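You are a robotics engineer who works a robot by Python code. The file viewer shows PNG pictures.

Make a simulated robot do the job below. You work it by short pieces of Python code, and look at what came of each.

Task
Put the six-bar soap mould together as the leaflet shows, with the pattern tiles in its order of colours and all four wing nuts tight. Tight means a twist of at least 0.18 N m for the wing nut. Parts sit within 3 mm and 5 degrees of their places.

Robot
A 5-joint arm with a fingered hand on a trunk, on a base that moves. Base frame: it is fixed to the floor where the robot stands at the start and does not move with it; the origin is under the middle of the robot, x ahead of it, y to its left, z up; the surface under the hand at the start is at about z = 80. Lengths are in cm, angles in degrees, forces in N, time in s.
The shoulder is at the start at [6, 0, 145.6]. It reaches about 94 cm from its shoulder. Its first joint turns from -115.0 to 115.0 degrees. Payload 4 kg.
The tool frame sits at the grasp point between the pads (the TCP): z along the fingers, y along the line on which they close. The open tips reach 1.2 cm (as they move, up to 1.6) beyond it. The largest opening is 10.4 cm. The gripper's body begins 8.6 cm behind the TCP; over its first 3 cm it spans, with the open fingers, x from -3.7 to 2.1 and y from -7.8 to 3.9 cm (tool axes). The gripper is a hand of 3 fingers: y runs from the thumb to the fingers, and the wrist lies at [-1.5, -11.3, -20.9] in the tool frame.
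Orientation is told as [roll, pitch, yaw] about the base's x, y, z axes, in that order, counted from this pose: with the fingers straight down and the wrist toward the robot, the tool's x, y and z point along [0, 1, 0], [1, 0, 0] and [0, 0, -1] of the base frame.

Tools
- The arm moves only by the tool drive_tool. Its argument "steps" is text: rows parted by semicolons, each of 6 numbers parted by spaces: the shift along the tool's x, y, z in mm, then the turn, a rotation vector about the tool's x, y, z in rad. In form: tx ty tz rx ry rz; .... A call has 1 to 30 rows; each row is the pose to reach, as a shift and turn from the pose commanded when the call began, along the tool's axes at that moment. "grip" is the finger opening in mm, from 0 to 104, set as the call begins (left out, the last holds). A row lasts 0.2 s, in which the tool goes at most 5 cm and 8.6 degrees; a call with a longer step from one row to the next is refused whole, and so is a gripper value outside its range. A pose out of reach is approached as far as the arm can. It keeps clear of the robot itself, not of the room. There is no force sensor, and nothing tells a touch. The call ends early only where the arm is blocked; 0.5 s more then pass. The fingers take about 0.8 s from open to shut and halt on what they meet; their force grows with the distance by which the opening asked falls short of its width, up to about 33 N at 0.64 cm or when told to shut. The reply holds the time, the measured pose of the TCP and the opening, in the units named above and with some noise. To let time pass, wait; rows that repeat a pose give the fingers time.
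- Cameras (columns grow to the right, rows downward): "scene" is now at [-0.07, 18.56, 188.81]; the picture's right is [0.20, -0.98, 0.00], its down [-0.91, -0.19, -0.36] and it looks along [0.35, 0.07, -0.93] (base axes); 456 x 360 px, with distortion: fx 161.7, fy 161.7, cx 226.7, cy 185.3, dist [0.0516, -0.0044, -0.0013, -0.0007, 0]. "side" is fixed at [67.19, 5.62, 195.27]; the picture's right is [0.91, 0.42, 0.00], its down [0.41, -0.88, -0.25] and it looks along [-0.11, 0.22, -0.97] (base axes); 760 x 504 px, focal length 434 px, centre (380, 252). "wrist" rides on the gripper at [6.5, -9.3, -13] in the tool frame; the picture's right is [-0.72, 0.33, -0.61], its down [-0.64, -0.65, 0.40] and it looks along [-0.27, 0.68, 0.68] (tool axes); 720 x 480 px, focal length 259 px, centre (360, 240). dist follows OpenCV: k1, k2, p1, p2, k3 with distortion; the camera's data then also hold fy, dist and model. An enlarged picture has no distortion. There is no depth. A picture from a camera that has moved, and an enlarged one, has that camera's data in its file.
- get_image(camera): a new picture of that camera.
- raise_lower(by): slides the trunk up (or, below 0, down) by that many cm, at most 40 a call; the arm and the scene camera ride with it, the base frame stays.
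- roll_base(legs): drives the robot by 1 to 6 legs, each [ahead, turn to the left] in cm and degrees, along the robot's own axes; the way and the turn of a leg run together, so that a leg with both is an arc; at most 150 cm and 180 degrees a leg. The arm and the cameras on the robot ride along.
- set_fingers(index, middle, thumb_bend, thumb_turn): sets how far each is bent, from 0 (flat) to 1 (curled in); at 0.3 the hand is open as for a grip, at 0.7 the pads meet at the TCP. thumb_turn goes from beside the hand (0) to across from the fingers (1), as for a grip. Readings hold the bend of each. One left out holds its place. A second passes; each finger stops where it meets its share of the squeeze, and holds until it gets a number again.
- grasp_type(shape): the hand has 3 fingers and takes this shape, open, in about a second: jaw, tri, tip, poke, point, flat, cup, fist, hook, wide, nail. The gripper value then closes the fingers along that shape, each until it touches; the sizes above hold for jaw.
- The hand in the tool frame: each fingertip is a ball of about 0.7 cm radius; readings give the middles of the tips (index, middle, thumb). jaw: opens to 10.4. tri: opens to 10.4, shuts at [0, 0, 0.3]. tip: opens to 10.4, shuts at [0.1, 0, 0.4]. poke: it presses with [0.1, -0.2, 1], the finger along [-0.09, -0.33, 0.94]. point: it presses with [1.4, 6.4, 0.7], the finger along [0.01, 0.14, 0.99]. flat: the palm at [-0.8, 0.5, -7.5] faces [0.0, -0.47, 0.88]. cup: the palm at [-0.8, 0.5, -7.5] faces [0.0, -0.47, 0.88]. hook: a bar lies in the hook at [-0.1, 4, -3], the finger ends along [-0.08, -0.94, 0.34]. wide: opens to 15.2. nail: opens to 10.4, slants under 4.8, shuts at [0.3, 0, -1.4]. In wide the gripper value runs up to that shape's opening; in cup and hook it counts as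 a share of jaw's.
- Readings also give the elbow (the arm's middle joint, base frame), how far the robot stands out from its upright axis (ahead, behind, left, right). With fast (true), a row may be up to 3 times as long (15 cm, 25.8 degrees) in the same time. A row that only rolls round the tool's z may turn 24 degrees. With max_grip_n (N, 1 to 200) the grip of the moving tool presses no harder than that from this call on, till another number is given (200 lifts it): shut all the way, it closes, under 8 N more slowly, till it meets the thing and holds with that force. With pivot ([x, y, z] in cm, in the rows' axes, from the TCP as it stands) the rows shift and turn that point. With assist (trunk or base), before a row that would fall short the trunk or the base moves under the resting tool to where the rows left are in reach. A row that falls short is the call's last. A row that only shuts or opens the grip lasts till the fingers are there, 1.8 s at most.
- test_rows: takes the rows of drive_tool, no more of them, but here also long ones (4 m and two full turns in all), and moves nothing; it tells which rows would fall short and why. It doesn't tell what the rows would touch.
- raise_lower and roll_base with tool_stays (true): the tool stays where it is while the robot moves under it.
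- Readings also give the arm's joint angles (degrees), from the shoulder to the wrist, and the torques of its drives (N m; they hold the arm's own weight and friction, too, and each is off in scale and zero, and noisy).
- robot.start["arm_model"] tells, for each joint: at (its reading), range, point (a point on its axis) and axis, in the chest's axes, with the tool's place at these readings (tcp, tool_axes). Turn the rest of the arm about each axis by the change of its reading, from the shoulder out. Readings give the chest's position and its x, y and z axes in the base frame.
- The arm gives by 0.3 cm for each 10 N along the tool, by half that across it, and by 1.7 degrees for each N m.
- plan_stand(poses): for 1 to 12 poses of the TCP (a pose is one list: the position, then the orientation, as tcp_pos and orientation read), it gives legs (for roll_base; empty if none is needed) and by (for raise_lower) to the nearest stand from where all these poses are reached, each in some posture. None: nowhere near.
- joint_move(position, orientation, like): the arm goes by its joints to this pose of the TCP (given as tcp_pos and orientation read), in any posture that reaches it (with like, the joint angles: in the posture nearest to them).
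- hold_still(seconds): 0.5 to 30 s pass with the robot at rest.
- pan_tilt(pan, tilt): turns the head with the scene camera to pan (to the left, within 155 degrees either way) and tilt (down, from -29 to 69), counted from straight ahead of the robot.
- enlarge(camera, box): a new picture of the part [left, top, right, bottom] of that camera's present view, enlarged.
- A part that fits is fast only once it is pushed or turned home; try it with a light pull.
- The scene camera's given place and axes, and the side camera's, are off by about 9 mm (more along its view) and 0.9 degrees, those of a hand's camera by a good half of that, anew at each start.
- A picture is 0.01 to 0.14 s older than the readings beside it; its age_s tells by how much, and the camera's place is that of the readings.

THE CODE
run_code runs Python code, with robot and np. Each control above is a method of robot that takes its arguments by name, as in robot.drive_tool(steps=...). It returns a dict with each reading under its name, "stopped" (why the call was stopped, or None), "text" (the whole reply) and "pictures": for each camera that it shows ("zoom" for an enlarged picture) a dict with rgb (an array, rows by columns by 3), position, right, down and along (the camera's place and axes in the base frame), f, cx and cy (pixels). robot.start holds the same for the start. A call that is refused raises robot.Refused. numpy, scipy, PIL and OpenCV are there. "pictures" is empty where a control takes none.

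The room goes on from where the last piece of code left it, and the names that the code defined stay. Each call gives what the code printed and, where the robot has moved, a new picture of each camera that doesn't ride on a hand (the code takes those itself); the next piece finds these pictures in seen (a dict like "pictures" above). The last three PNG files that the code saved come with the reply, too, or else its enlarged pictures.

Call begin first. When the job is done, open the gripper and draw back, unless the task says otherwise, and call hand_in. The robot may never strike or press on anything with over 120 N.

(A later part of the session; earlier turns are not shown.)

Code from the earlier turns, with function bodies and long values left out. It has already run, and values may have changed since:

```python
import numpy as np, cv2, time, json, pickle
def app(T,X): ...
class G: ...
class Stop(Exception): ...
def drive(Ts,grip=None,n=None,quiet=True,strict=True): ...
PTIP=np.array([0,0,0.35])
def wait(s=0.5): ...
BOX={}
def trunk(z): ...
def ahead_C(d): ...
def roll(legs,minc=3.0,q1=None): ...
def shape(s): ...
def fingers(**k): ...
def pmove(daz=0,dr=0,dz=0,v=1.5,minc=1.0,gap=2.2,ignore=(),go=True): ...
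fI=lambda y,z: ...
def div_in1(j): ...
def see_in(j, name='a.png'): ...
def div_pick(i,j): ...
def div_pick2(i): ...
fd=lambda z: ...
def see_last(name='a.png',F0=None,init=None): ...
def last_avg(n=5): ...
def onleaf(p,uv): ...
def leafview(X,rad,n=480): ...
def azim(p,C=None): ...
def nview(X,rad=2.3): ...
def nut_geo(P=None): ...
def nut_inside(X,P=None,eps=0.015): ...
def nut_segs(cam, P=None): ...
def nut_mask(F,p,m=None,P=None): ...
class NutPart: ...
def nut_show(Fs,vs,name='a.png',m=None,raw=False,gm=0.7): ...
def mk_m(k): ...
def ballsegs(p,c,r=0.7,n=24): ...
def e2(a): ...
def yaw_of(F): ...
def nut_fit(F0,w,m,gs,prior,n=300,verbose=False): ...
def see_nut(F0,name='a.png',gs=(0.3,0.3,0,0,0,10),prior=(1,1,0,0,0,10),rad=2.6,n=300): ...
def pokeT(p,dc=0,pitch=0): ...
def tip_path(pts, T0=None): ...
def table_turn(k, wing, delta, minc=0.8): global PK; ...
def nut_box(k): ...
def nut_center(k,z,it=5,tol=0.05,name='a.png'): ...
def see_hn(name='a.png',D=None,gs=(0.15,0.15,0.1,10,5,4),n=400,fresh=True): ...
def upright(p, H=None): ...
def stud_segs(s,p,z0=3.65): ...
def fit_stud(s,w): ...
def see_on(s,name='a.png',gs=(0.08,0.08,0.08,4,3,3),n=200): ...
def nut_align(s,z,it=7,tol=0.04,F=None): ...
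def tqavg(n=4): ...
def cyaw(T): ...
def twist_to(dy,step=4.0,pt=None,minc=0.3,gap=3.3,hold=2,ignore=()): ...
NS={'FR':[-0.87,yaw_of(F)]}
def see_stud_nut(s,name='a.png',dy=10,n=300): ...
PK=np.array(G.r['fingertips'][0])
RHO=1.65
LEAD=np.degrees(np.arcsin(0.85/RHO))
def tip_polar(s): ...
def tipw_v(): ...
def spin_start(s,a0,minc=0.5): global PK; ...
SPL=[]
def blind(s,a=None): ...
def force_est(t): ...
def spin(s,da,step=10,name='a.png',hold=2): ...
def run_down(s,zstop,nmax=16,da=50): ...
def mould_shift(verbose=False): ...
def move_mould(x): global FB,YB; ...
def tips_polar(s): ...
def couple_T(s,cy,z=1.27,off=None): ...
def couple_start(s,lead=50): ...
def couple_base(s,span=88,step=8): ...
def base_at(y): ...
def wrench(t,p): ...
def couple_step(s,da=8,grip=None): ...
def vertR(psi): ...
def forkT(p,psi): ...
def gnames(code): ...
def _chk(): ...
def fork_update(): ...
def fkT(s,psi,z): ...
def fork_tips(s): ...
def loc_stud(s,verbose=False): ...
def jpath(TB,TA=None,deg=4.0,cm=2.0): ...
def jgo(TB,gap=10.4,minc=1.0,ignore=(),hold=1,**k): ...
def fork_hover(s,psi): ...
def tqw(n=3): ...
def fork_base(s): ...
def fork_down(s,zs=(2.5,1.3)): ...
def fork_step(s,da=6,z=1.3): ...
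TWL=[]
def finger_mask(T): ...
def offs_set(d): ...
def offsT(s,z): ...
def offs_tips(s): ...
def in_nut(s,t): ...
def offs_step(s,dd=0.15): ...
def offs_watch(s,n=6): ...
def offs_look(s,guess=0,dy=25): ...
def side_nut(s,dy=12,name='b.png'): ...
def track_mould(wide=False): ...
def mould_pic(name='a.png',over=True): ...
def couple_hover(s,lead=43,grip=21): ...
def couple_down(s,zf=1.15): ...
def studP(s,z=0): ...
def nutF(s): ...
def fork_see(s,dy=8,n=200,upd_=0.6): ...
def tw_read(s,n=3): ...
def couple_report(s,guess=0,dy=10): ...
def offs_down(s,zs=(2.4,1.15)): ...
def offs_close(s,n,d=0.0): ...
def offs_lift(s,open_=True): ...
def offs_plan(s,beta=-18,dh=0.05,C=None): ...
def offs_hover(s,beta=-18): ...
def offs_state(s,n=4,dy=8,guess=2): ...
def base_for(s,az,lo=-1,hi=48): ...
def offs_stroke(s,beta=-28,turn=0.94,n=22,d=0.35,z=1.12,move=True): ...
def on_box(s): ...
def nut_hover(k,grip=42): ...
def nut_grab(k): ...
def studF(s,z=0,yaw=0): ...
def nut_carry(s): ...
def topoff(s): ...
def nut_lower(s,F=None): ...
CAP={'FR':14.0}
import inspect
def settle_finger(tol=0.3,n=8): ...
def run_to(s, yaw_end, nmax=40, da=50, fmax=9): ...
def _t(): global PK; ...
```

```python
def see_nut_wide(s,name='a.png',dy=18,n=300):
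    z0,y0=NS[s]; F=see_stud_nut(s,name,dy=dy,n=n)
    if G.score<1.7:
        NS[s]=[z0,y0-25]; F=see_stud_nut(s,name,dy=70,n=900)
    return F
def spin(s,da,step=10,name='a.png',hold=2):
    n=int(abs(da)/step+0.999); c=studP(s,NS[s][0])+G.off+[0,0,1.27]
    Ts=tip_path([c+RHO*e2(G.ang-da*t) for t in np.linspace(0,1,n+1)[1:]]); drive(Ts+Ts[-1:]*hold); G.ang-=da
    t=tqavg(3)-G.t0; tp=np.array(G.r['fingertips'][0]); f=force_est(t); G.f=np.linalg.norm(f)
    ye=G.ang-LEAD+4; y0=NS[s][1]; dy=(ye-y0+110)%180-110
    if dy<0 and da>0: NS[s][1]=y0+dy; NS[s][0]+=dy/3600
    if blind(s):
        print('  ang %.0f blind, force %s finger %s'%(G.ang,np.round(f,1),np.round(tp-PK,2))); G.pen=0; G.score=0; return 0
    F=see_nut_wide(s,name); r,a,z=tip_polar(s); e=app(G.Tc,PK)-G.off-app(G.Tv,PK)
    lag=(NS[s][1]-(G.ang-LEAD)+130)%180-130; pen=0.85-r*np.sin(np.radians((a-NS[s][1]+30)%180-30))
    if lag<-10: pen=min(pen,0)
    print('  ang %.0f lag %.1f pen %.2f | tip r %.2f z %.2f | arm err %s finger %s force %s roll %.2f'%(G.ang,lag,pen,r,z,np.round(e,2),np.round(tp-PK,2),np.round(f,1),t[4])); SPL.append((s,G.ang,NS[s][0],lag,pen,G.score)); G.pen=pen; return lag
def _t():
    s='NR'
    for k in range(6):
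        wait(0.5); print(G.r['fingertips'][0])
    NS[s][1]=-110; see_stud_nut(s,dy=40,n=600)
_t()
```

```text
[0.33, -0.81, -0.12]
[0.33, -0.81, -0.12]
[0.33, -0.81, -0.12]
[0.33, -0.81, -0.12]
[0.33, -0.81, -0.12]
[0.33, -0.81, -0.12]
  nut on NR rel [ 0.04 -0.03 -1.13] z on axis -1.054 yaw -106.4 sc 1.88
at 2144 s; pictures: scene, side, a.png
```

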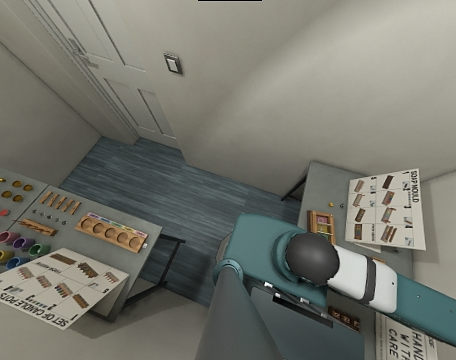

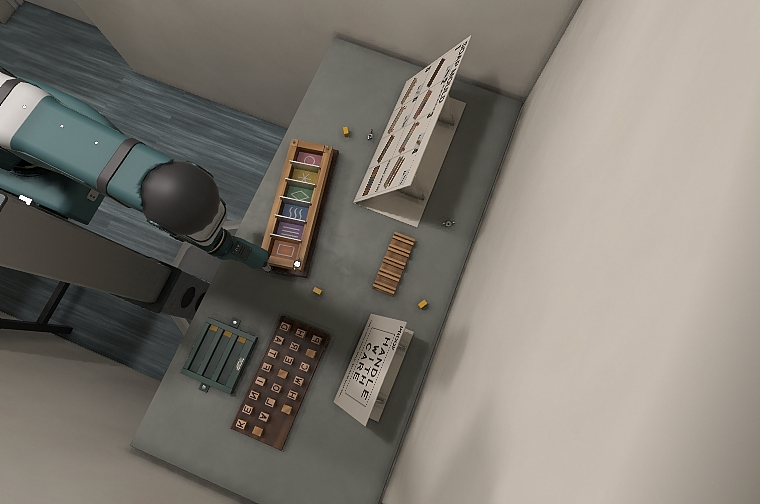

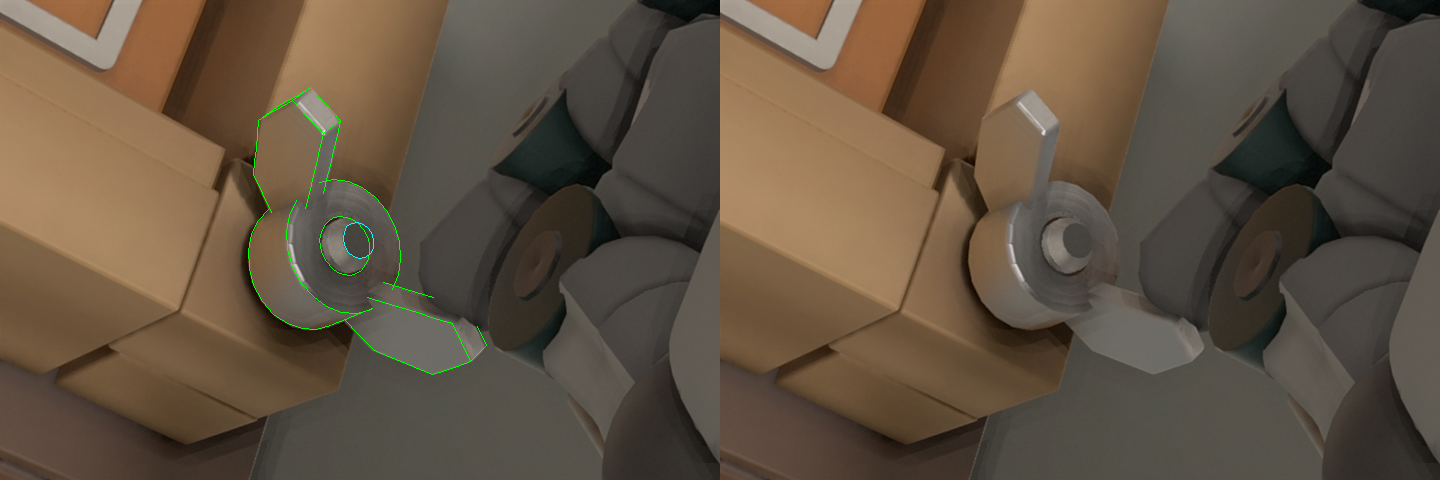

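```python
def _t():
    s='NR'
    spin(s,-12); print(settle_finger(0.25,8), G.r['fingertips'][0])
    lag=spin(s,G.ang+360+170); print(settle_finger(0.25,8), G.r['fingertips'][0], G.ang, NS[s])
_t()
```

```text
nut on NR rel [ 0.05 -0.03 -1.13] z on axis -1.051 yaw -106.4 sc 1.90
  ang -396 lag -39.7 pen 0.00 | tip r 1.20 z 1.64 | arm err [-0.01  0.1  -0.02] finger [-0.02 -0.88 -0.36] force [ 1.3 -1.7] roll 0.04
True [0.23, -0.14, 0.4]
  ang -530 blind, force [ 0.5 -2.7] finger [-0.11  0.05  0.02]
True [0.19, 0.05, 0.31] -530.0 [np.float64(-1.0763566827830973), np.float64(-197.0075830068671)]
at 2150 s; pictures: scene, side, a.png
```

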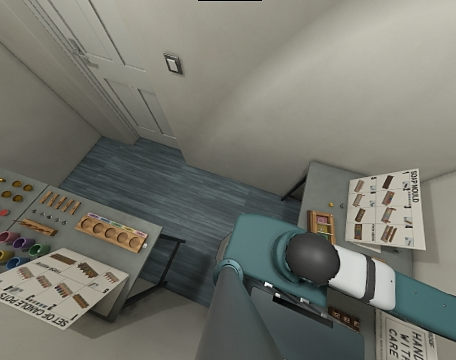

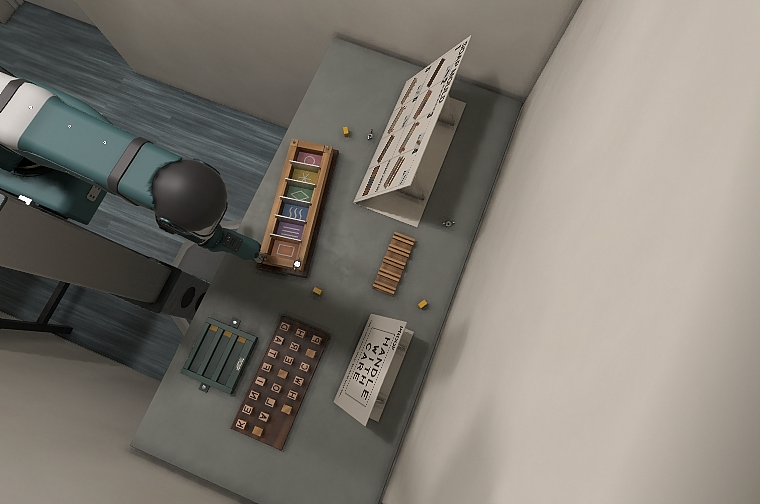

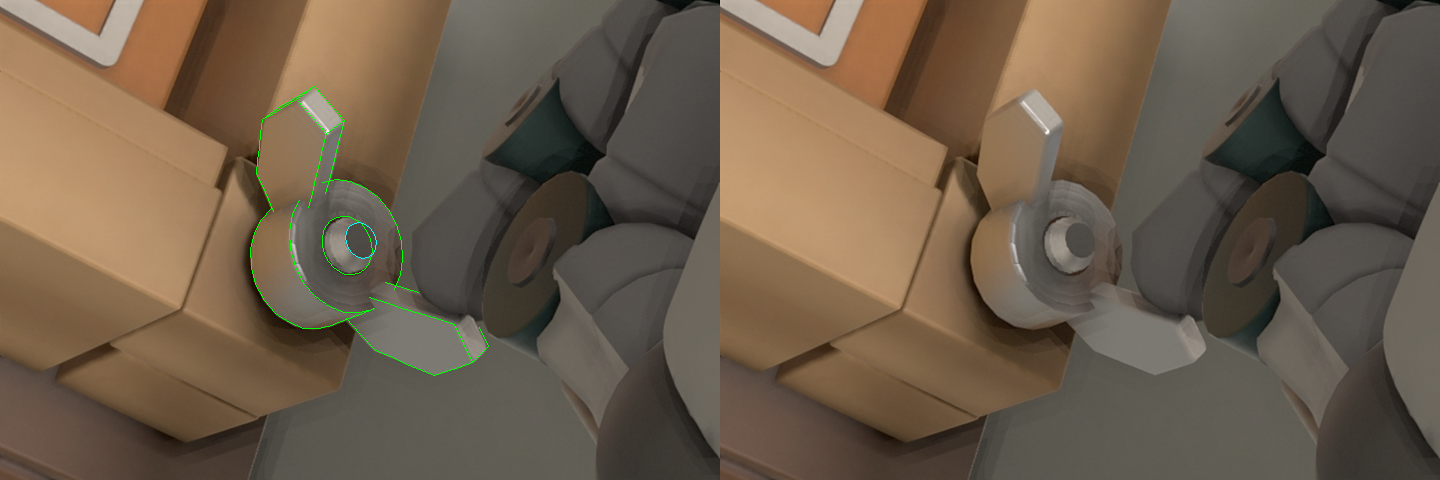

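```python
def sweep_to(s,targets):
    for a in targets:
        if G.ang-a<3: continue
        lag=spin(s,G.ang-a)
        if not settle_finger(0.35,4):
            spin(s,-14); 
            if not settle_finger(0.3,10): print('finger stays off'); return False
        if G.f>9 or lag>20: print('resists?'); return False
    return True
def _t():
    s='NR'
    print(sweep_to(s,[-680,-720,-880,-1040,-1080,-1240])); track_mould(); print(NS[s],G.ang)
_t()
```

```text
nut on NR rel [ 0.02 -0.01 -1.17] z on axis -1.139 yaw 177.5 sc 1.62
  nut on NR rel [ 0.04 -0.03 -1.18] z on axis -1.126 yaw 161.7 sc 1.58
  ang -680 lag -27.3 pen -0.58 | tip r 1.83 z 1.08 | arm err [-0.    0.01  0.13] finger [-0.07  0.26  0.11] force [-1.1  1.5] roll -0.03
  nut on NR rel [ 0.02 -0.   -1.16] z on axis -1.143 yaw 149.9 sc 1.90
  ang -720 lag 0.9 pen 0.01 | tip r 1.75 z 1.24 | arm err [-0.01  0.01  0.07] finger [-0.04  0.09 -0.02] force [-0.3 -0.3] roll -0.04
  nut on NR rel [ 0.27 -0.17 -1.46] z on axis -1.102 yaw 158.5 sc 1.59
  nut on NR rel [ 0.24 -0.15 -1.43] z on axis -1.110 yaw 158.5 sc 1.58
  ang -880 lag -10.5 pen -0.40 | tip r 1.76 z 1.18 | arm err [-0.05  0.06  0.02] finger [-0.07 -0.12  0.04] force [ 0.1 -3.8] roll 0.12
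  nut on NR rel [ 0.06 -0.05 -1.31] z on axis -1.221 yaw 161.8 sc 1.57
  nut on NR rel [ 0.05 -0.03 -1.3 ] z on axis -1.223 yaw 161.6 sc 1.58
  ang -1040 lag -27.4 pen -0.64 | tip r 1.92 z 1.21 | arm err [0.02 0.01 0.02] finger [-0.05  0.37  0.16] force [-0.1  0.7] roll 0.02
  nut on NR rel [ 0.03 -0.01 -1.28] z on axis -1.237 yaw 154.3 sc 1.91
  ang -1080 lag 5.3 pen 0.10 | tip r 1.94 z 1.11 | arm err [0.   0.02 0.03] finger [-0.1   0.28  0.15] force [-0.5 -0.2] roll 0.00
  nut on NR rel [ 0.09 -0.06 -1.33] z on axis -1.222 yaw 150.9 sc 1.91
  ang -1240 lag -18.1 pen -0.40 | tip r 1.55 z 1.30 | arm err [-0.04 -0.03 -0.01] finger [-0.13  0.1  -0.03] force [0.1 0.4] roll 0.02
True
  mould vs start [[0.26, -0.98, -0.0], [0.0, 0.0, -0.23]]
[np.float64(-1.2219364489245417), np.float64(150.8691979742362)] -1240.0
at 2170 s; pictures: scene, side, a.png
```

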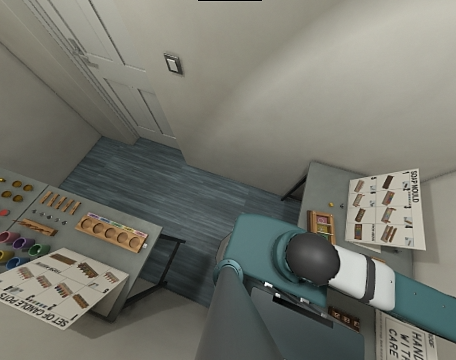

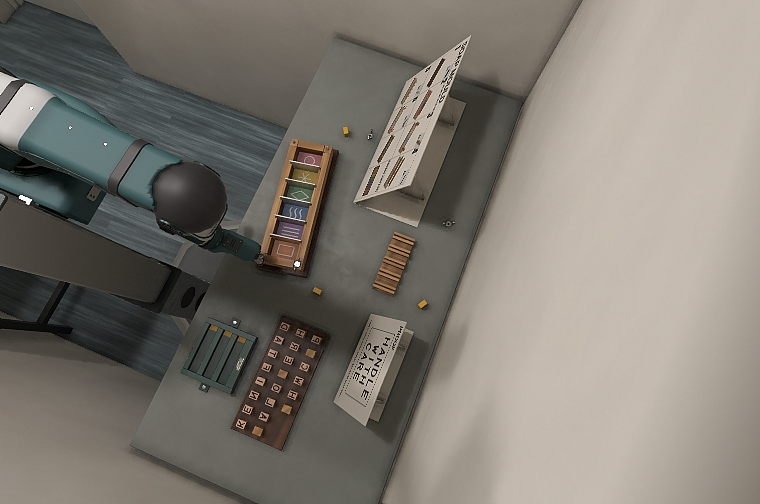

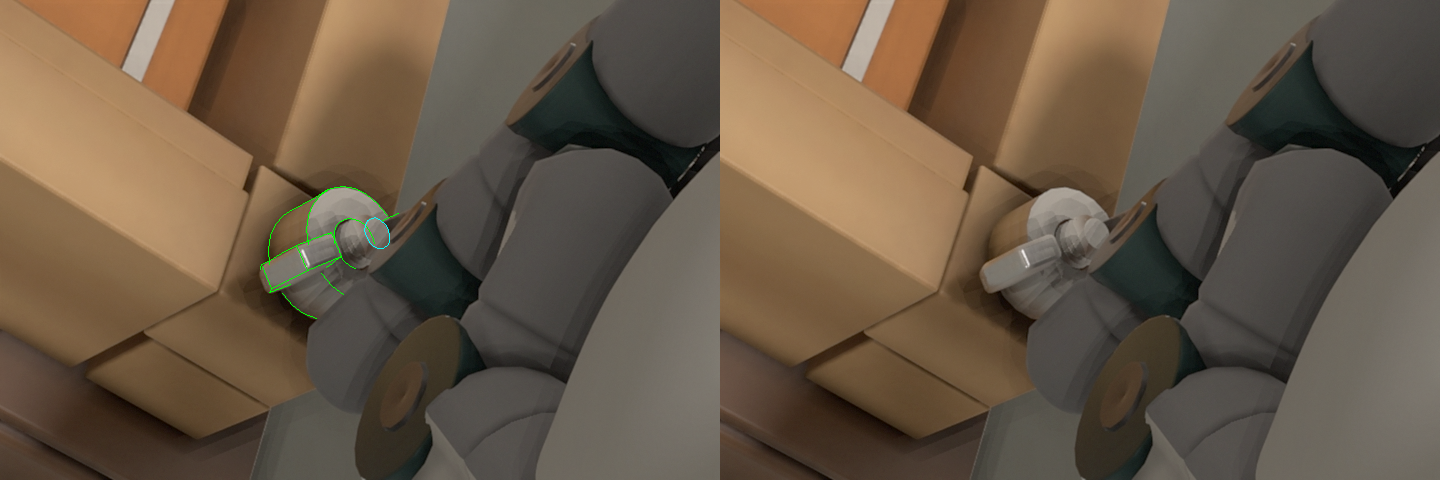

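```python
def _t():
    s='NR'; NS[s][0]=-1.29
    for a in (-1280,-1320,-1355,-1380,-1398,-1412):
        lag=spin(s,G.ang-a)
        if G.f>5.5 or lag>14: print('stop'); break
    track_mould(); print(NS[s],G.ang)
_t()
```

```text
ang -1280 blind, force [-1.5 -2.5] finger [-0.03 -0.12  0.04]
  ang -1320 blind, force [-1.7 -1.4] finger [-0.14  0.23  0.1 ]
  ang -1355 blind, force [-0.3  0.5] finger [-0.08  0.39  0.06]
  nut on NR rel [ 0.05 -0.06 -1.38] z on axis -1.279 yaw 29.5 sc 1.89
  ang -1380 lag 0.5 pen 0.17 | tip r 1.60 z 1.28 | arm err [-0.02 -0.04 -0.06] finger [-0.17  0.05  0.02] force [-1.1  2.7] roll -0.06
  nut on NR rel [ 0.05 -0.05 -1.36] z on axis -1.278 yaw 15.6 sc 1.86
  ang -1398 lag 4.6 pen 0.17 | tip r 1.76 z 1.31 | arm err [-0.02 -0.12 -0.01] finger [-0.15  0.11 -0.03] force [-1.6  2.9] roll -0.02
  nut on NR rel [ 0.01 -0.   -1.29] z on axis -1.281 yaw 3.0 sc 1.81
  ang -1412 lag 6.0 pen 0.18 | tip r 1.78 z 1.32 | arm err [-0.03 -0.12 -0.02] finger [-0.15  0.11 -0.03] force [-1.   1.8] roll -0.09
  mould vs start [[0.26, -0.98, -0.0], [0.0, 0.0, -0.23]]
[np.float64(-1.2805240941659286), np.float64(3.0126396892002663)] -1412.0
at 2178 s; pictures: scene, side, a.png
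```

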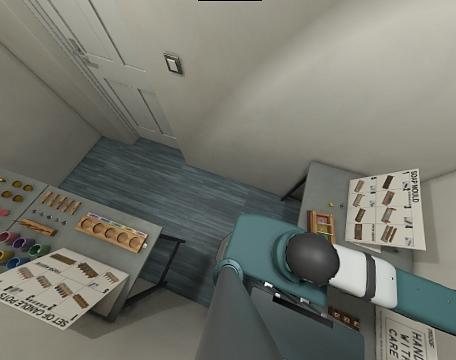

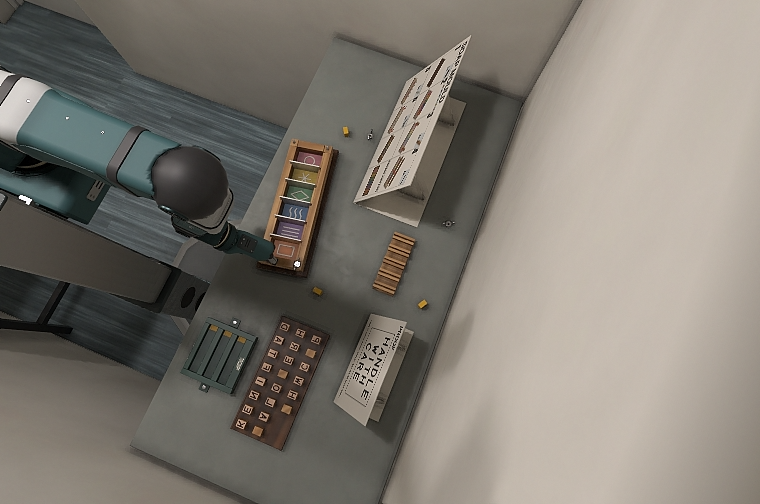

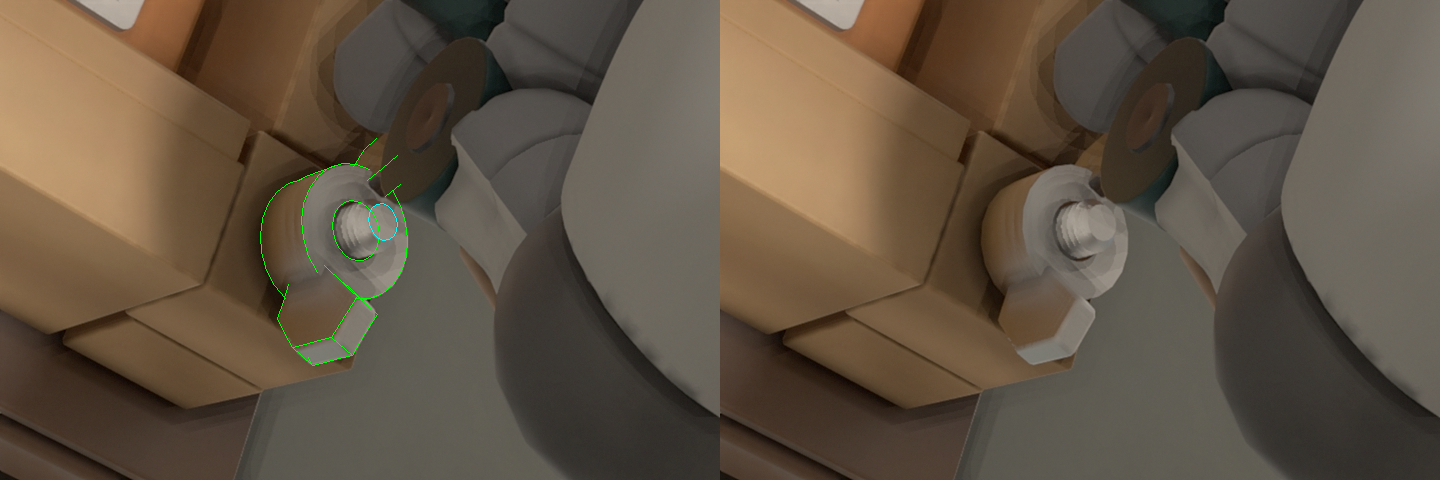

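```python
def _t():
    s='NR'
    for a in (-1440,-1470,-1500,-1530,-1555,-1575,-1590):
        lag=spin(s,G.ang-a)
        if G.f>6 or lag>14: print('stop'); break
        if np.linalg.norm(np.array(G.r['fingertips'][0])-PK)>0.45: print('twitch'); break
    track_mould(); print(NS[s],G.ang)
_t()
```

```text
nut on NR rel [ 0.03 -0.01 -1.32] z on axis -1.283 yaw -24.9 sc 1.86
  ang -1440 lag 6.1 pen 0.10 | tip r 1.83 z 1.19 | arm err [ 0.04 -0.07 -0.05] finger [-0.1   0.21  0.13] force [-0.7  3. ] roll -0.11
  nut on NR rel [ 0.05 -0.03 -1.36] z on axis -1.282 yaw -52.4 sc 1.89
  ang -1470 lag 8.6 pen 0.05 | tip r 1.94 z 1.26 | arm err [-0.04 -0.04  0.02] finger [-0.14  0.23  0.  ] force [0.3 3.1] roll -0.08
  nut on NR rel [ 0.07 -0.05 -1.43] z on axis -1.310 yaw -84.1 sc 1.78
  ang -1500 lag 6.9 pen 0.10 | tip r 1.78 z 1.28 | arm err [-0.01 -0.06 -0.02] finger [-0.16  0.07  0.04] force [1.1 0.6] roll -0.06
  nut on NR rel [ 0.03 -0.02 -1.35] z on axis -1.311 yaw -116.7 sc 1.89
  ang -1530 lag 4.3 pen 0.08 | tip r 1.77 z 1.20 | arm err [ 0.05 -0.03  0.07] finger [-0.16  0.02  0.  ] force [0.7 0.9] roll 0.01
  nut on NR rel [ 0.11 -0.07 -1.49] z on axis -1.333 yaw -141.2 sc 1.92
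  ang -1555 lag 4.8 pen -0.10 | tip r 1.72 z 1.24 | arm err [-0.15 -0.02  0.06] finger [-0.16  0.02  0.  ] force [ 0.7 -2.3] roll 0.09
  nut on NR rel [ 0.07 -0.04 -1.41] z on axis -1.319 yaw -159.9 sc 1.91
  ang -1575 lag 6.1 pen 0.18 | tip r 1.70 z 1.27 | arm err [-0.09  0.03  0.03] finger [ 0.03 -0.16 -0.05] force [ 1.2 -2.1] roll 0.12
  nut on NR rel [ 0.07 -0.02 -1.41] z on axis -1.336 yaw -169.8 sc 1.89
  ang -1590 lag 11.2 pen 0.13 | tip r 1.60 z 1.27 | arm err [ 0.01 -0.01  0.04] finger [-0.16  0.16 -0.01] force [-0.3 -4.9] roll 0.11
  mould vs start [[0.26, -0.98, -0.0], [0.0, 0.0, -0.23]]
[np.float64(-1.3355457437153728), np.float64(-169.77058693625608)] -1590.0
at 2186 s; pictures: scene, side, a.png
```

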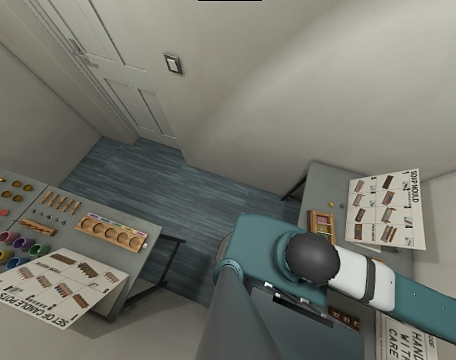

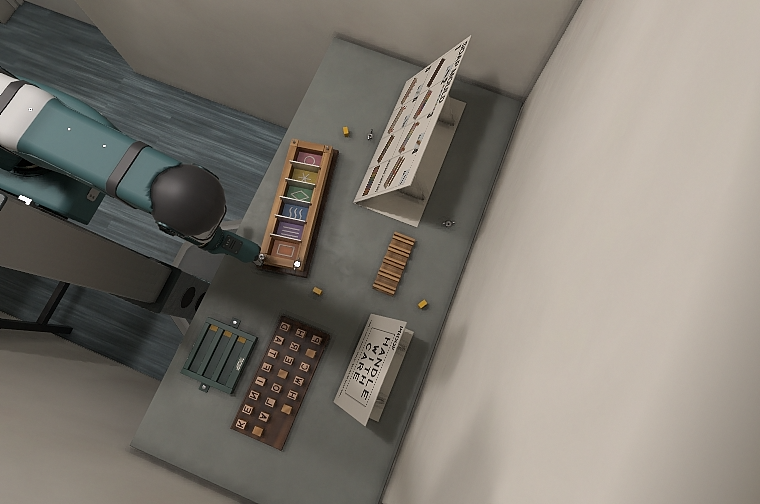

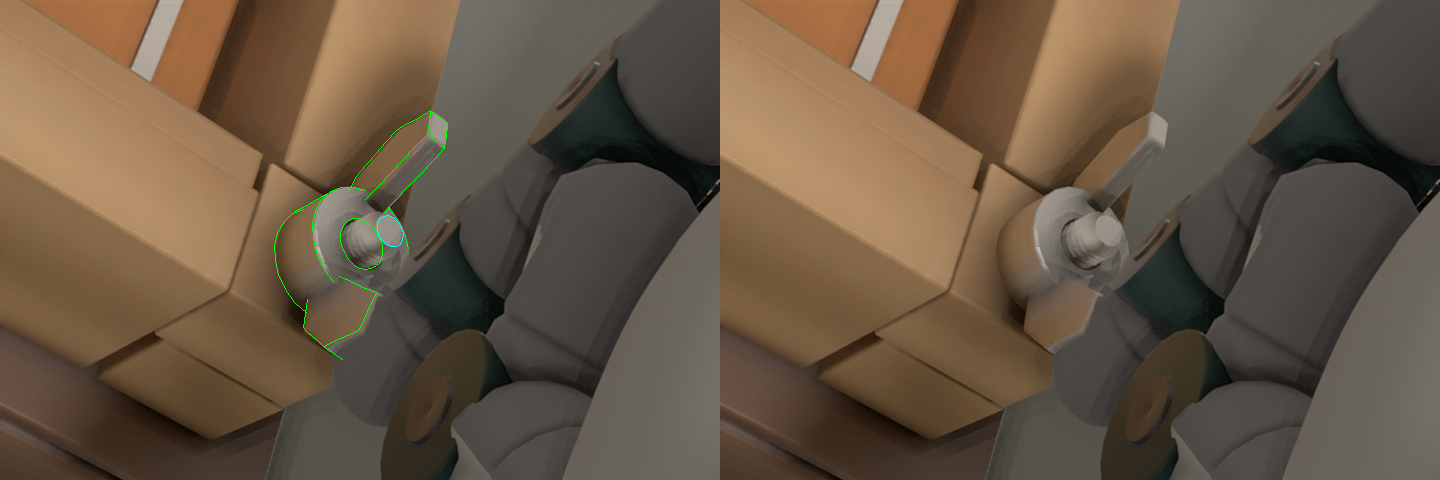

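```python
def lift_finger(s):
    spin(s,-14); c=app(G.Tc,PK)
    drive(tip_path([c+[0,0,z] for z in (0.5,1.2,2.2,3.4,4.6,5.4,5.4)]))
def _t():
    s='NR'
    for a in (-1598,-1606):
        lag=spin(s,G.ang-a,step=4)
        if G.f>6: print('stop'); break
    lift_finger(s); track_mould(); see_nut_wide(s)
    y=(NS[s][1]+90)%180-90; NS[s]=[-1.32,y]; print(NS[s])
    shape('jaw'); fingers(index=0.95); wait(1.5); print(G.r['fingertips'])
    cy=(y+90-28-10+90)%180-90+10; d=base_for(s,cy); print(cy,d,azim(studP(s),ahead_C(d)))
_t()
```

```text
nut on NR rel [ 0.05 -0.01 -1.39] z on axis -1.336 yaw 180.0 sc 1.88
  ang -1598 lag 9.0 pen 0.10 | tip r 1.77 z 1.26 | arm err [-0.07 -0.   -0.01] finger [-0.13 -0.15  0.02] force [ 1.1 -2.4] roll 0.15
  nut on NR rel [ 0.17 -0.1  -1.54] z on axis -1.327 yaw 156.4 sc 1.83
  ang -1606 lag -6.6 pen -0.17 | tip r 1.60 z 1.34 | arm err [-0.05  0.   -0.05] finger [-0.03  0.01 -0.03] force [-0.5 -5.4] roll 0.25
  nut on NR rel [ 0.02  0.   -1.36] z on axis -1.353 yaw 172.7 sc 1.90
  ang -1592 lag -4.3 pen -0.13 | tip r 1.39 z 1.11 | arm err [-0.14 -0.06  0.11] finger [-0.14  0.2   0.08] force [-0.1  0.3] roll -0.03
  mould vs start [[0.26, -0.98, -0.0], [0.0, 0.0, -0.23]]
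  nut on NR rel [ 0.07 -0.04 -1.45] z on axis -1.327 yaw 172.8 sc 1.90
[-1.32, np.float64(-7.153569106743362)]
[[0.35, -1.64, -3.5], [-1.11, 5.84, 0.42], [-0.02, -6.01, 0.17]]
54.84643089325664 -9.07 22.141536917913093
at 2195 s; pictures: scene, side, a.png
```

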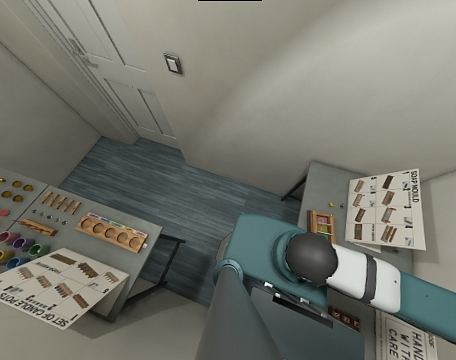

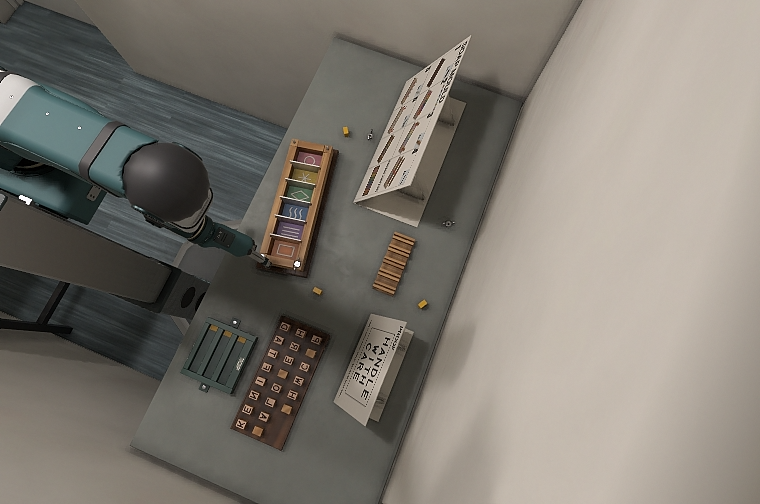

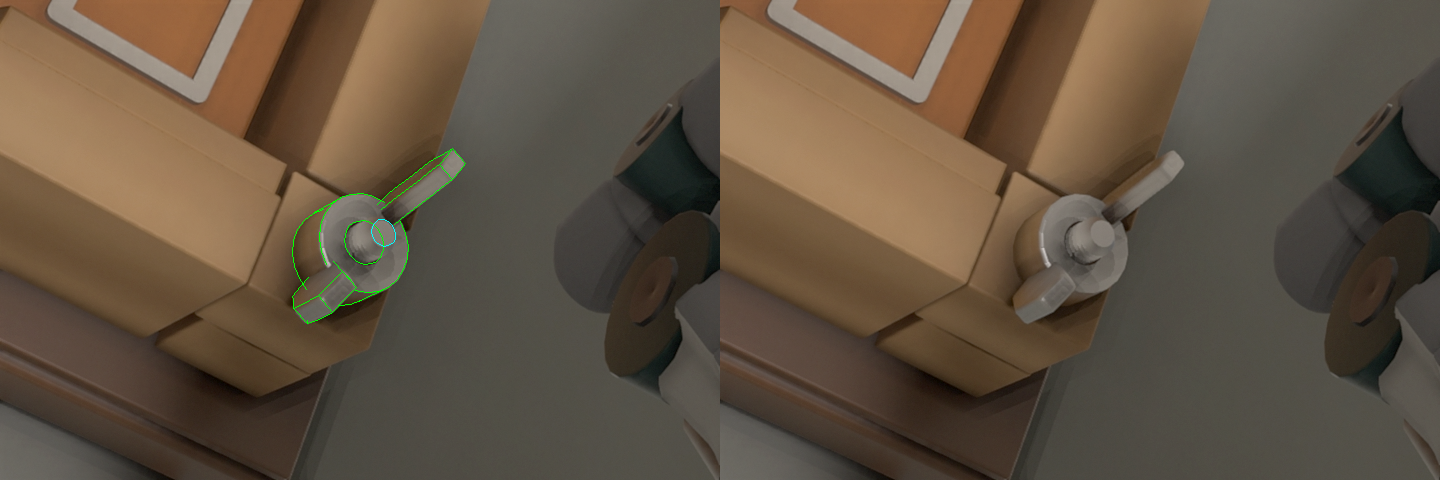

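```python
def _t():
    print(list(BOX.keys()))
    offs_stroke('NR',beta=-28,turn=0.94,n=22,d=0.35)
_t()
```

```text
['base', 'studNL', 'studFL', 'studNR', 'studFR', 'rack', 'type', 'chase', 'y1', 'y2', 'y3', 'nut1', 'nut2', 'chasepin', 'letters', 'hub1', 'hub2', 'tiles', 'endL', 'endR', 'barN', 'barF', 'din0', 'din1', 'din2', 'din3', 'din4', 'onFR', 'onFRh']
pmove {}
legs [[-9.1, 0.0]] margins {'right': 3.4, 'left': 45.7, 'table': 3.2, 't2': 25.6, 'leg': 4.1} q1 93 arm {'studNR': 6.5, 'studFR': 7.3, 'endR': 7.1, 'barN': 7.6, 'onFR': 7.2, 'onFRh': 7.7}
base [ 0.66 -1.   93.7 ]
[[0.35, -1.22, -4.88], [-1.14, 1.97, 0.43], [0.81, -1.52, 0.33]]
az 22.1 cy 54.8 pitch 14 lean -14.8 err 0.01
jgo {}
  nut on NR rel [-0.06 -0.01 -1.  ] z on axis -1.085 yaw -7.1 sc 1.81
az 22.0 cy 54.9 pitch 14 lean -14.9 err 0.01
{'studNR': 0.5, 'tiles': 2.5, 'endR': -0.0, 'barN': -0.2, 'din0': 2.1}
jgo {'studNR': 1.0, 'endR': 2.2, 'barN': 2.1, 'din0': 3.5}
   tips in nut [[-1.67, -1.06, 3.54], [1.79, 0.91, 3.14]]
   tips in nut [[-1.78, -0.87, 2.69], [1.68, 1.11, 2.28]] [-0.06  0.13  0.17]
   tips in nut [[-1.67, -1.05, 2.58], [1.79, 0.92, 2.17]] [ 0.03 -0.06  0.06]
   tips in nut [[-1.62, -0.99, 1.27], [1.83, 0.98, 0.86]] [ 0.08 -0.01  0.03]
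   tips in nut [[-1.72, -1.05, 1.29], [1.73, 0.92, 0.88]] [-0.02 -0.05  0.05]
   t 2212.9 mid [-1.39, 0.94, 0.67] thumb [0.95, 0.08, 0.06] twist 0.20 force [ 1.7  2.9 -1.8] roll 0.24
   t 2213.4 mid [-1.09, 0.89, 0.66] thumb [1.01, 0.18, 0.07] twist 0.16 force [1.3 3.5 0.1] roll 0.22
   t 2213.9 mid [-1.09, 0.89, 0.66] thumb [1.01, 0.18, 0.07] twist 0.10 force [0.4 5.1 0.2] roll 0.23
  nut on NR rel [ 0.06 -0.08 -1.21] z on axis -1.120 yaw -5.4 sc 1.90
  twist 0.162 force [ 1.3  4.5 -1.6] | nut -5.4 (1.9) | tips [[-1.21, 0.47, 1.13], [0.99, -0.14, 0.96]] | mid [-1.09, 0.89, 0.66] thumb [1.01, 0.18, 0.07] jit [0. 0.]
  mould vs start [[0.26, -0.98, -0.0], [0.0, 0.0, -0.23]]
  nut on NR rel [-0.09  0.03 -1.22] z on axis -1.381 yaw -29.5 sc 1.54
== stroke -7.1 -> -29.5 twist 0.162
at 2219 s; pictures: scene, side, a.png
```

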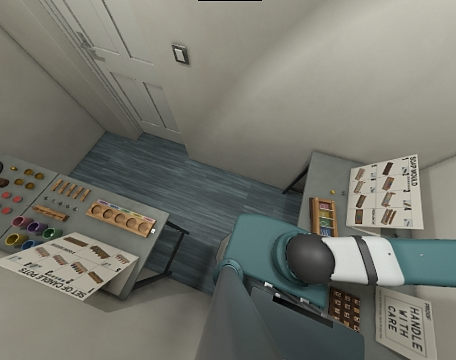

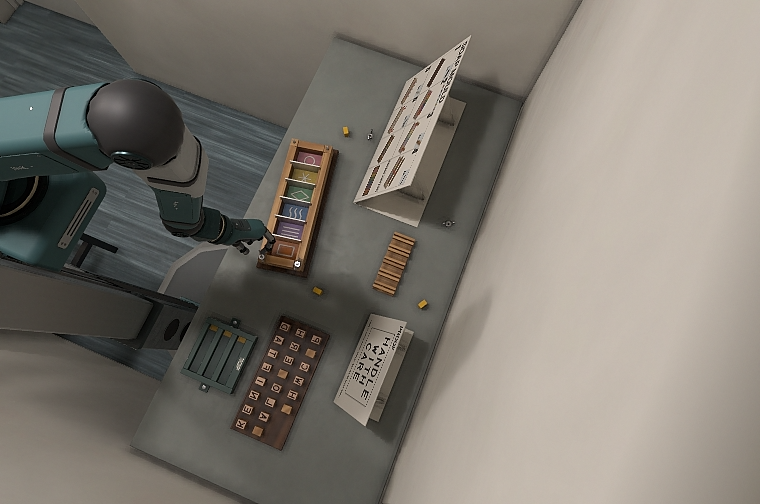

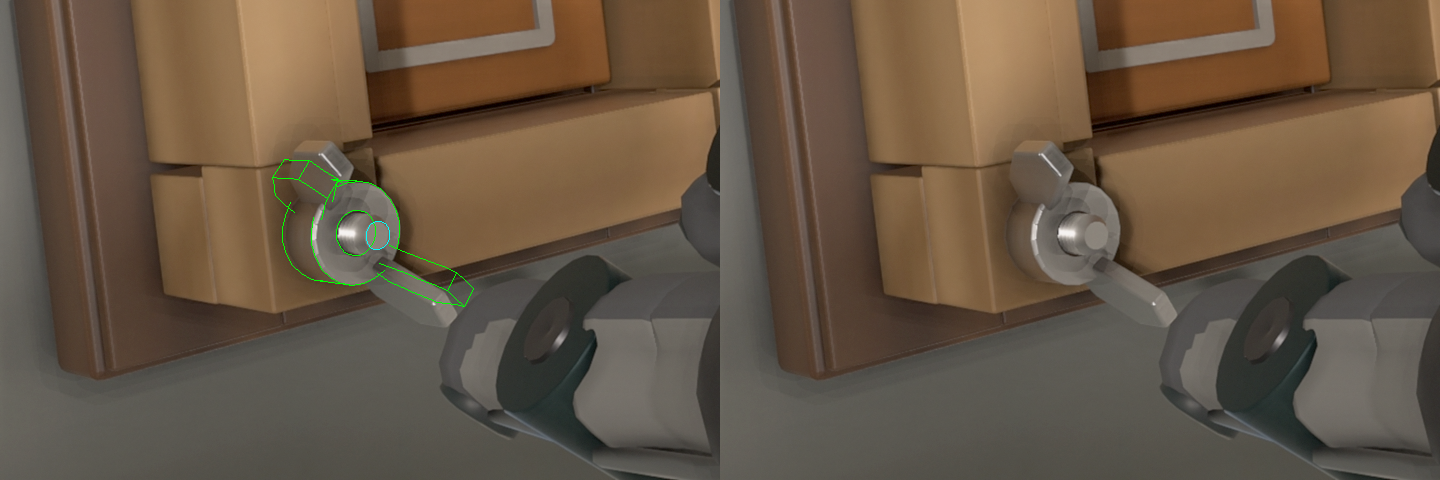

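```python
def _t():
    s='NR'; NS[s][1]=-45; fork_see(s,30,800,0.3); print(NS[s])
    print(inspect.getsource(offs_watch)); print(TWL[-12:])
_t()
```

```text
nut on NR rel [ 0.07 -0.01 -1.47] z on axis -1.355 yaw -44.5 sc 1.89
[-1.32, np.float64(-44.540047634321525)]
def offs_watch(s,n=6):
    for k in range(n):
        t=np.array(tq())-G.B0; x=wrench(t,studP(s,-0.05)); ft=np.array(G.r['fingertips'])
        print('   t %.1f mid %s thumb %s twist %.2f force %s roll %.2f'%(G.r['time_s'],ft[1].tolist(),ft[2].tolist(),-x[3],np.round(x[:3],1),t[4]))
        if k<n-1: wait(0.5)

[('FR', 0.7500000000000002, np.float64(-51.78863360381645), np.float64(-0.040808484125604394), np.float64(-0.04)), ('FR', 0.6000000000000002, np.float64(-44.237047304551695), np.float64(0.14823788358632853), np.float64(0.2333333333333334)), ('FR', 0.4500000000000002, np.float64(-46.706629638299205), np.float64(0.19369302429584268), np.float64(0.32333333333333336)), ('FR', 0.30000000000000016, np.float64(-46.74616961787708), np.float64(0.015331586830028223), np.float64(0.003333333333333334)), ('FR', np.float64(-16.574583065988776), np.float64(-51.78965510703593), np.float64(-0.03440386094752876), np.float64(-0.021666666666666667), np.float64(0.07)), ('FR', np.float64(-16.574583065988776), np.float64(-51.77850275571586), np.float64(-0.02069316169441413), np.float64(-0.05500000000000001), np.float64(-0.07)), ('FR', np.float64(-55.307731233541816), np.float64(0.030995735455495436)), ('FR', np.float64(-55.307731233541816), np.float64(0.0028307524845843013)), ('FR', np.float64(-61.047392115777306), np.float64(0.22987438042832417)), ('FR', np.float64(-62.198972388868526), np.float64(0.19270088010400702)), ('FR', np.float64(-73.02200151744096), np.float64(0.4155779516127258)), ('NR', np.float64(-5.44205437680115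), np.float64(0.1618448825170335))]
at 2219 s; pictures: a.png
```

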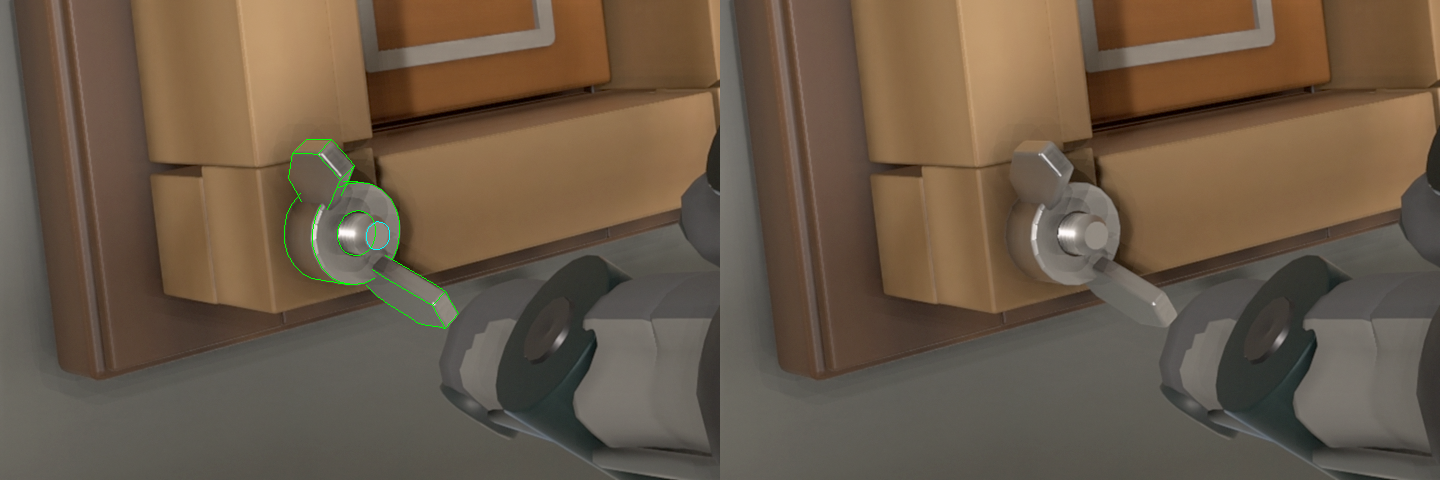

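```python
def offs_stroke(s,beta=-28,turn=0.94,n=22,d=0.35,z=1.12,move=True):
    if move:
        cy=(NS[s][1]+90+beta-10+90)%180-90+10; dd=base_for(s,cy)
        if abs(dd)>4:
            drive([G.Tc]); p=app(G.Tc,PTIP)
            if p[2]<studP(s,6)[2]: pmove(dz=studP(s,6.5)[2]-p[2],minc=0.3,gap=2.2)
            roll([[dd,0]]); trunk(140)
    fingers(thumb_turn=turn,thumb_bend=0.6,middle=0.58); wait(0.5)
    offs_hover(s,beta); offs_down(s,(2.4,z))
    tn=np.array(in_nut(s,offs_tips(s)))
    if np.abs(tn[:,1]).min()<0.85 or np.abs(tn[:,0]).max()>2.05: raise Stop('tips badly placed')
    y0=NS[s][1]; drive([G.Tc],n=n); offs_set(d); offs_watch(s,3); offs_state(s,5,25,20); tw=G.tw
    offs_set(1.8); offs_lift(s,False); track_mould(); NS[s][1]=y0-20; fork_see(s,32,1000,0.5); print('== stroke %.1f -> %.1f twist %.3f'%(y0,NS[s][1],tw)); return tw
offs_stroke('NR',beta=-28,turn=0.94,n=22,d=0.35)
```

```text
[[0.49, -1.18, -4.91], [-1.1, 1.95, 0.39], [0.83, -1.58, 0.39]]
az 22.0 cy 17.5 pitch -4 lean 1.3 err 0.01
jgo {'studNR': 3.9}
  nut on NR rel [ 0.09 -0.06 -1.49] z on axis -1.329 yaw -44.1 sc 1.83
az 22.0 cy 17.9 pitch -4 lean 0.9 err 0.01
{'studNR': 0.6, 'endR': 0.5, 'barN': 0.6}
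jgo {'studNR': 1.6, 'endR': 2.7, 'barN': 2.7}
   tips in nut [[-1.59, -1.21, 3.53], [1.76, 1.0, 3.75]]
   tips in nut [[-1.67, -1.14, 2.24], [1.69, 1.08, 2.46]] [-0.   -0.03  0.04]
   tips in nut [[-1.71, -1.13, 0.78], [1.64, 1.09, 0.99]] [-0.03  0.01 -0.14]
   tips in nut [[-1.64, -1.02, 0.89], [1.71, 1.19, 1.11]] [ 0.09  0.04 -0.03]
   tips in nut [[-1.68, -1.17, 0.86], [1.67, 1.05, 1.08]] [-0.04 -0.04 -0.06]
   t 2232.9 mid [-1.3, 1.31, 0.67] thumb [0.79, -0.52, 0.19] twist 0.20 force [ 0.2  3.3 -0.5] roll 0.26
   t 2233.4 mid [-1.31, 1.43, 0.67] thumb [0.85, -0.48, 0.19] twist 0.23 force [ 0.7  2.9 -1.1] roll 0.27
   t 2233.9 mid [-1.31, 1.43, 0.67] thumb [0.85, -0.48, 0.19] twist 0.26 force [ 1.   2.2 -0.8] roll 0.27
  nut on NR rel [-0.03 -0.   -1.28] z on axis -1.301 yaw -56.3 sc 1.78
  twist 0.301 force [ 1.   2.9 -0.8] | nut -56.3 (1.8) | tips [[-1.14, -0.53, 1.12], [1.27, 0.62, 0.73]] | mid [-1.2, 1.37, 0.77] thumb [0.82, -0.35, 0.29] jit [0.   0.13]
  mould vs start [[0.26, -0.98, -0.0], [0.0, 0.0, -0.23]]
  nut on NR rel [ 0.06 -0.06 -1.47] z on axis -1.344 yaw -58.6 sc 1.86
== stroke -44.1 -> -58.6 twist 0.301
at 2239 s; pictures: scene, side, a.png
```

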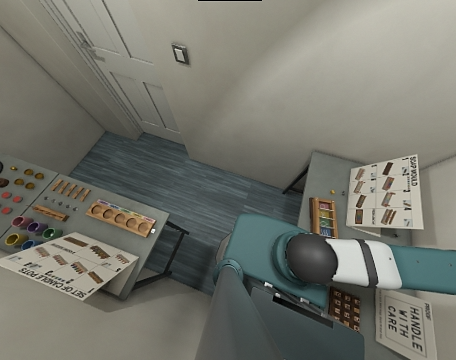

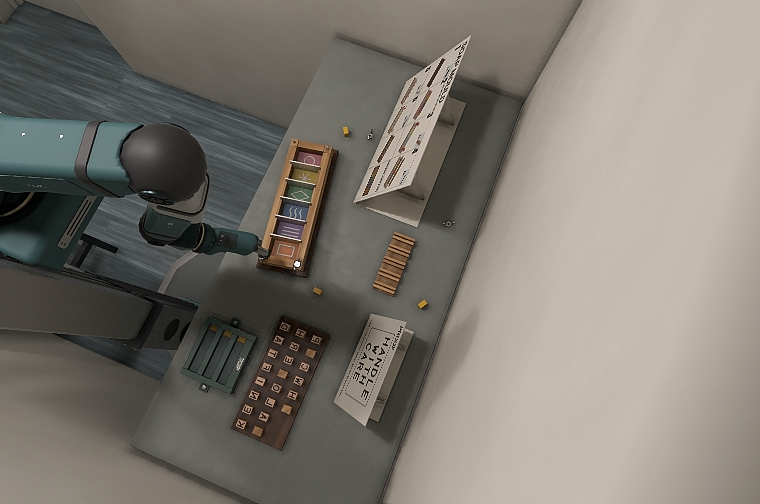

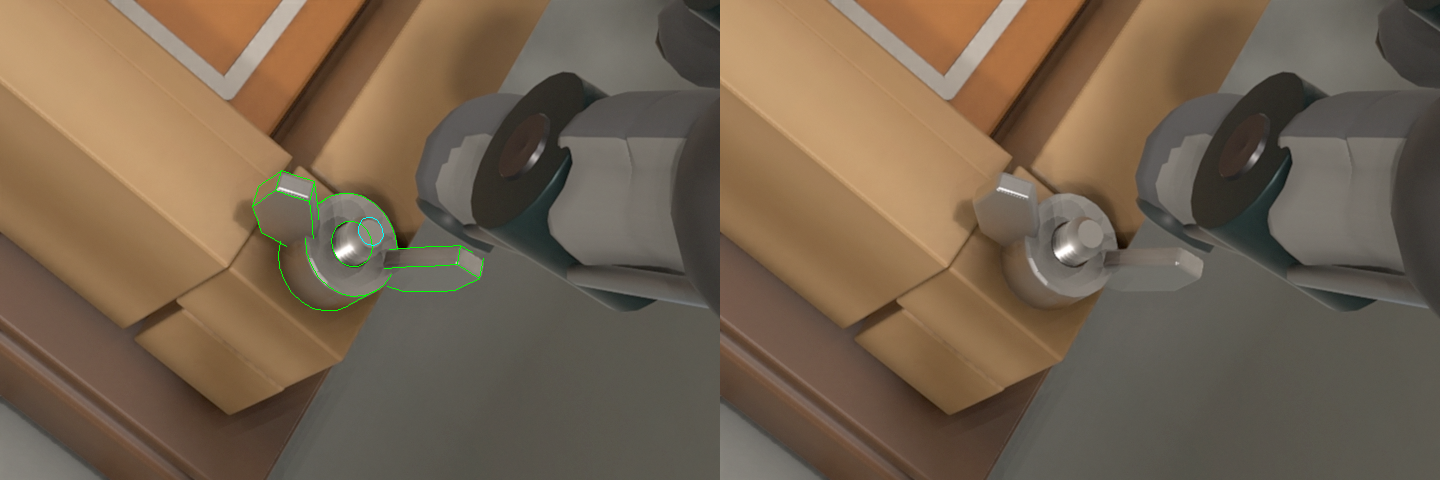

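```python
offs_stroke('NR',beta=-28,turn=0.94,n=22,d=0.35)
```

```text
pmove {}
legs [[9.8, 0.0]] margins {'right': 3.4, 'left': 44.9, 'table': 3.5, 't2': 25.2, 'leg': 4.3} q1 74 arm {'studNR': 5.6, 'studFR': 6.8, 'endR': 7.0, 'barN': 6.9, 'barF': 7.5, 'din0': 5.8, 'din1': 5.6, 'din2': 7.9, 'onFR': 6.8, 'onFRh': 7.4}
base [ 0.4   9.03 93.  ]
[[0.51, -1.22, -4.9], [-1.05, 2.0, 0.43], [0.86, -1.51, 0.4]]
az 2.7 cy 3.4 pitch 0 lean -2.3 err 0.01
jgo {}
  nut on NR rel [ 0.02 -0.04 -1.43] z on axis -1.364 yaw -58.6 sc 1.83
az 2.7 cy 3.4 pitch 0 lean -2.4 err 0.00
{'studNR': 0.7, 'endR': 0.4, 'barN': 0.5}
jgo {'studNR': 1.5, 'endR': 2.7, 'barN': 2.7}
   tips in nut [[-1.64, -1.12, 3.25], [1.68, 1.09, 3.34]]
   tips in nut [[-1.62, -1.02, 2.3], [1.71, 1.19, 2.39]] [0.04 0.01 0.06]
   tips in nut [[-1.72, -1.01, 1.05], [1.6, 1.2, 1.13]] [0.01 0.1  0.09]
   tips in nut [[-1.67, -0.97, 0.9], [1.66, 1.24, 0.98]] [ 0.07  0.08 -0.07]
   t 2254.6 mid [-1.11, 1.25, 0.71] thumb [0.9, -0.6, 0.2] twist 0.28 force [ 2.2  3.2 -0.6] roll 0.36
   t 2255.1 mid [-1.24, 1.15, 0.62] thumb [0.99, -0.5, 0.19] twist 0.33 force [ 2.8  1.1 -0.6] roll 0.33
   t 2255.6 mid [-1.24, 1.15, 0.62] thumb [0.99, -0.5, 0.19] twist 0.27 force [ 2.6  2.4 -0.4] roll 0.33
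  twist 0.279 force [2.3 1.5 0.1] | nut -78.6 (0.0) | tips [[-1.29, -0.64, 1.06], [1.14, 0.71, 0.74]] | mid [-1.24, 1.15, 0.62] thumb [0.99, -0.5, 0.19] jit [0. 0.]
  mould vs start [[0.27, -0.97, -0.0], [0.0, 0.0, -0.18]]
  nut on NR rel [ 0.02 -0.04 -1.46] z on axis -1.389 yaw -75.5 sc 1.85
== stroke -58.6 -> -75.5 twist 0.279
at 2261 s; pictures: scene, side, a.png
```

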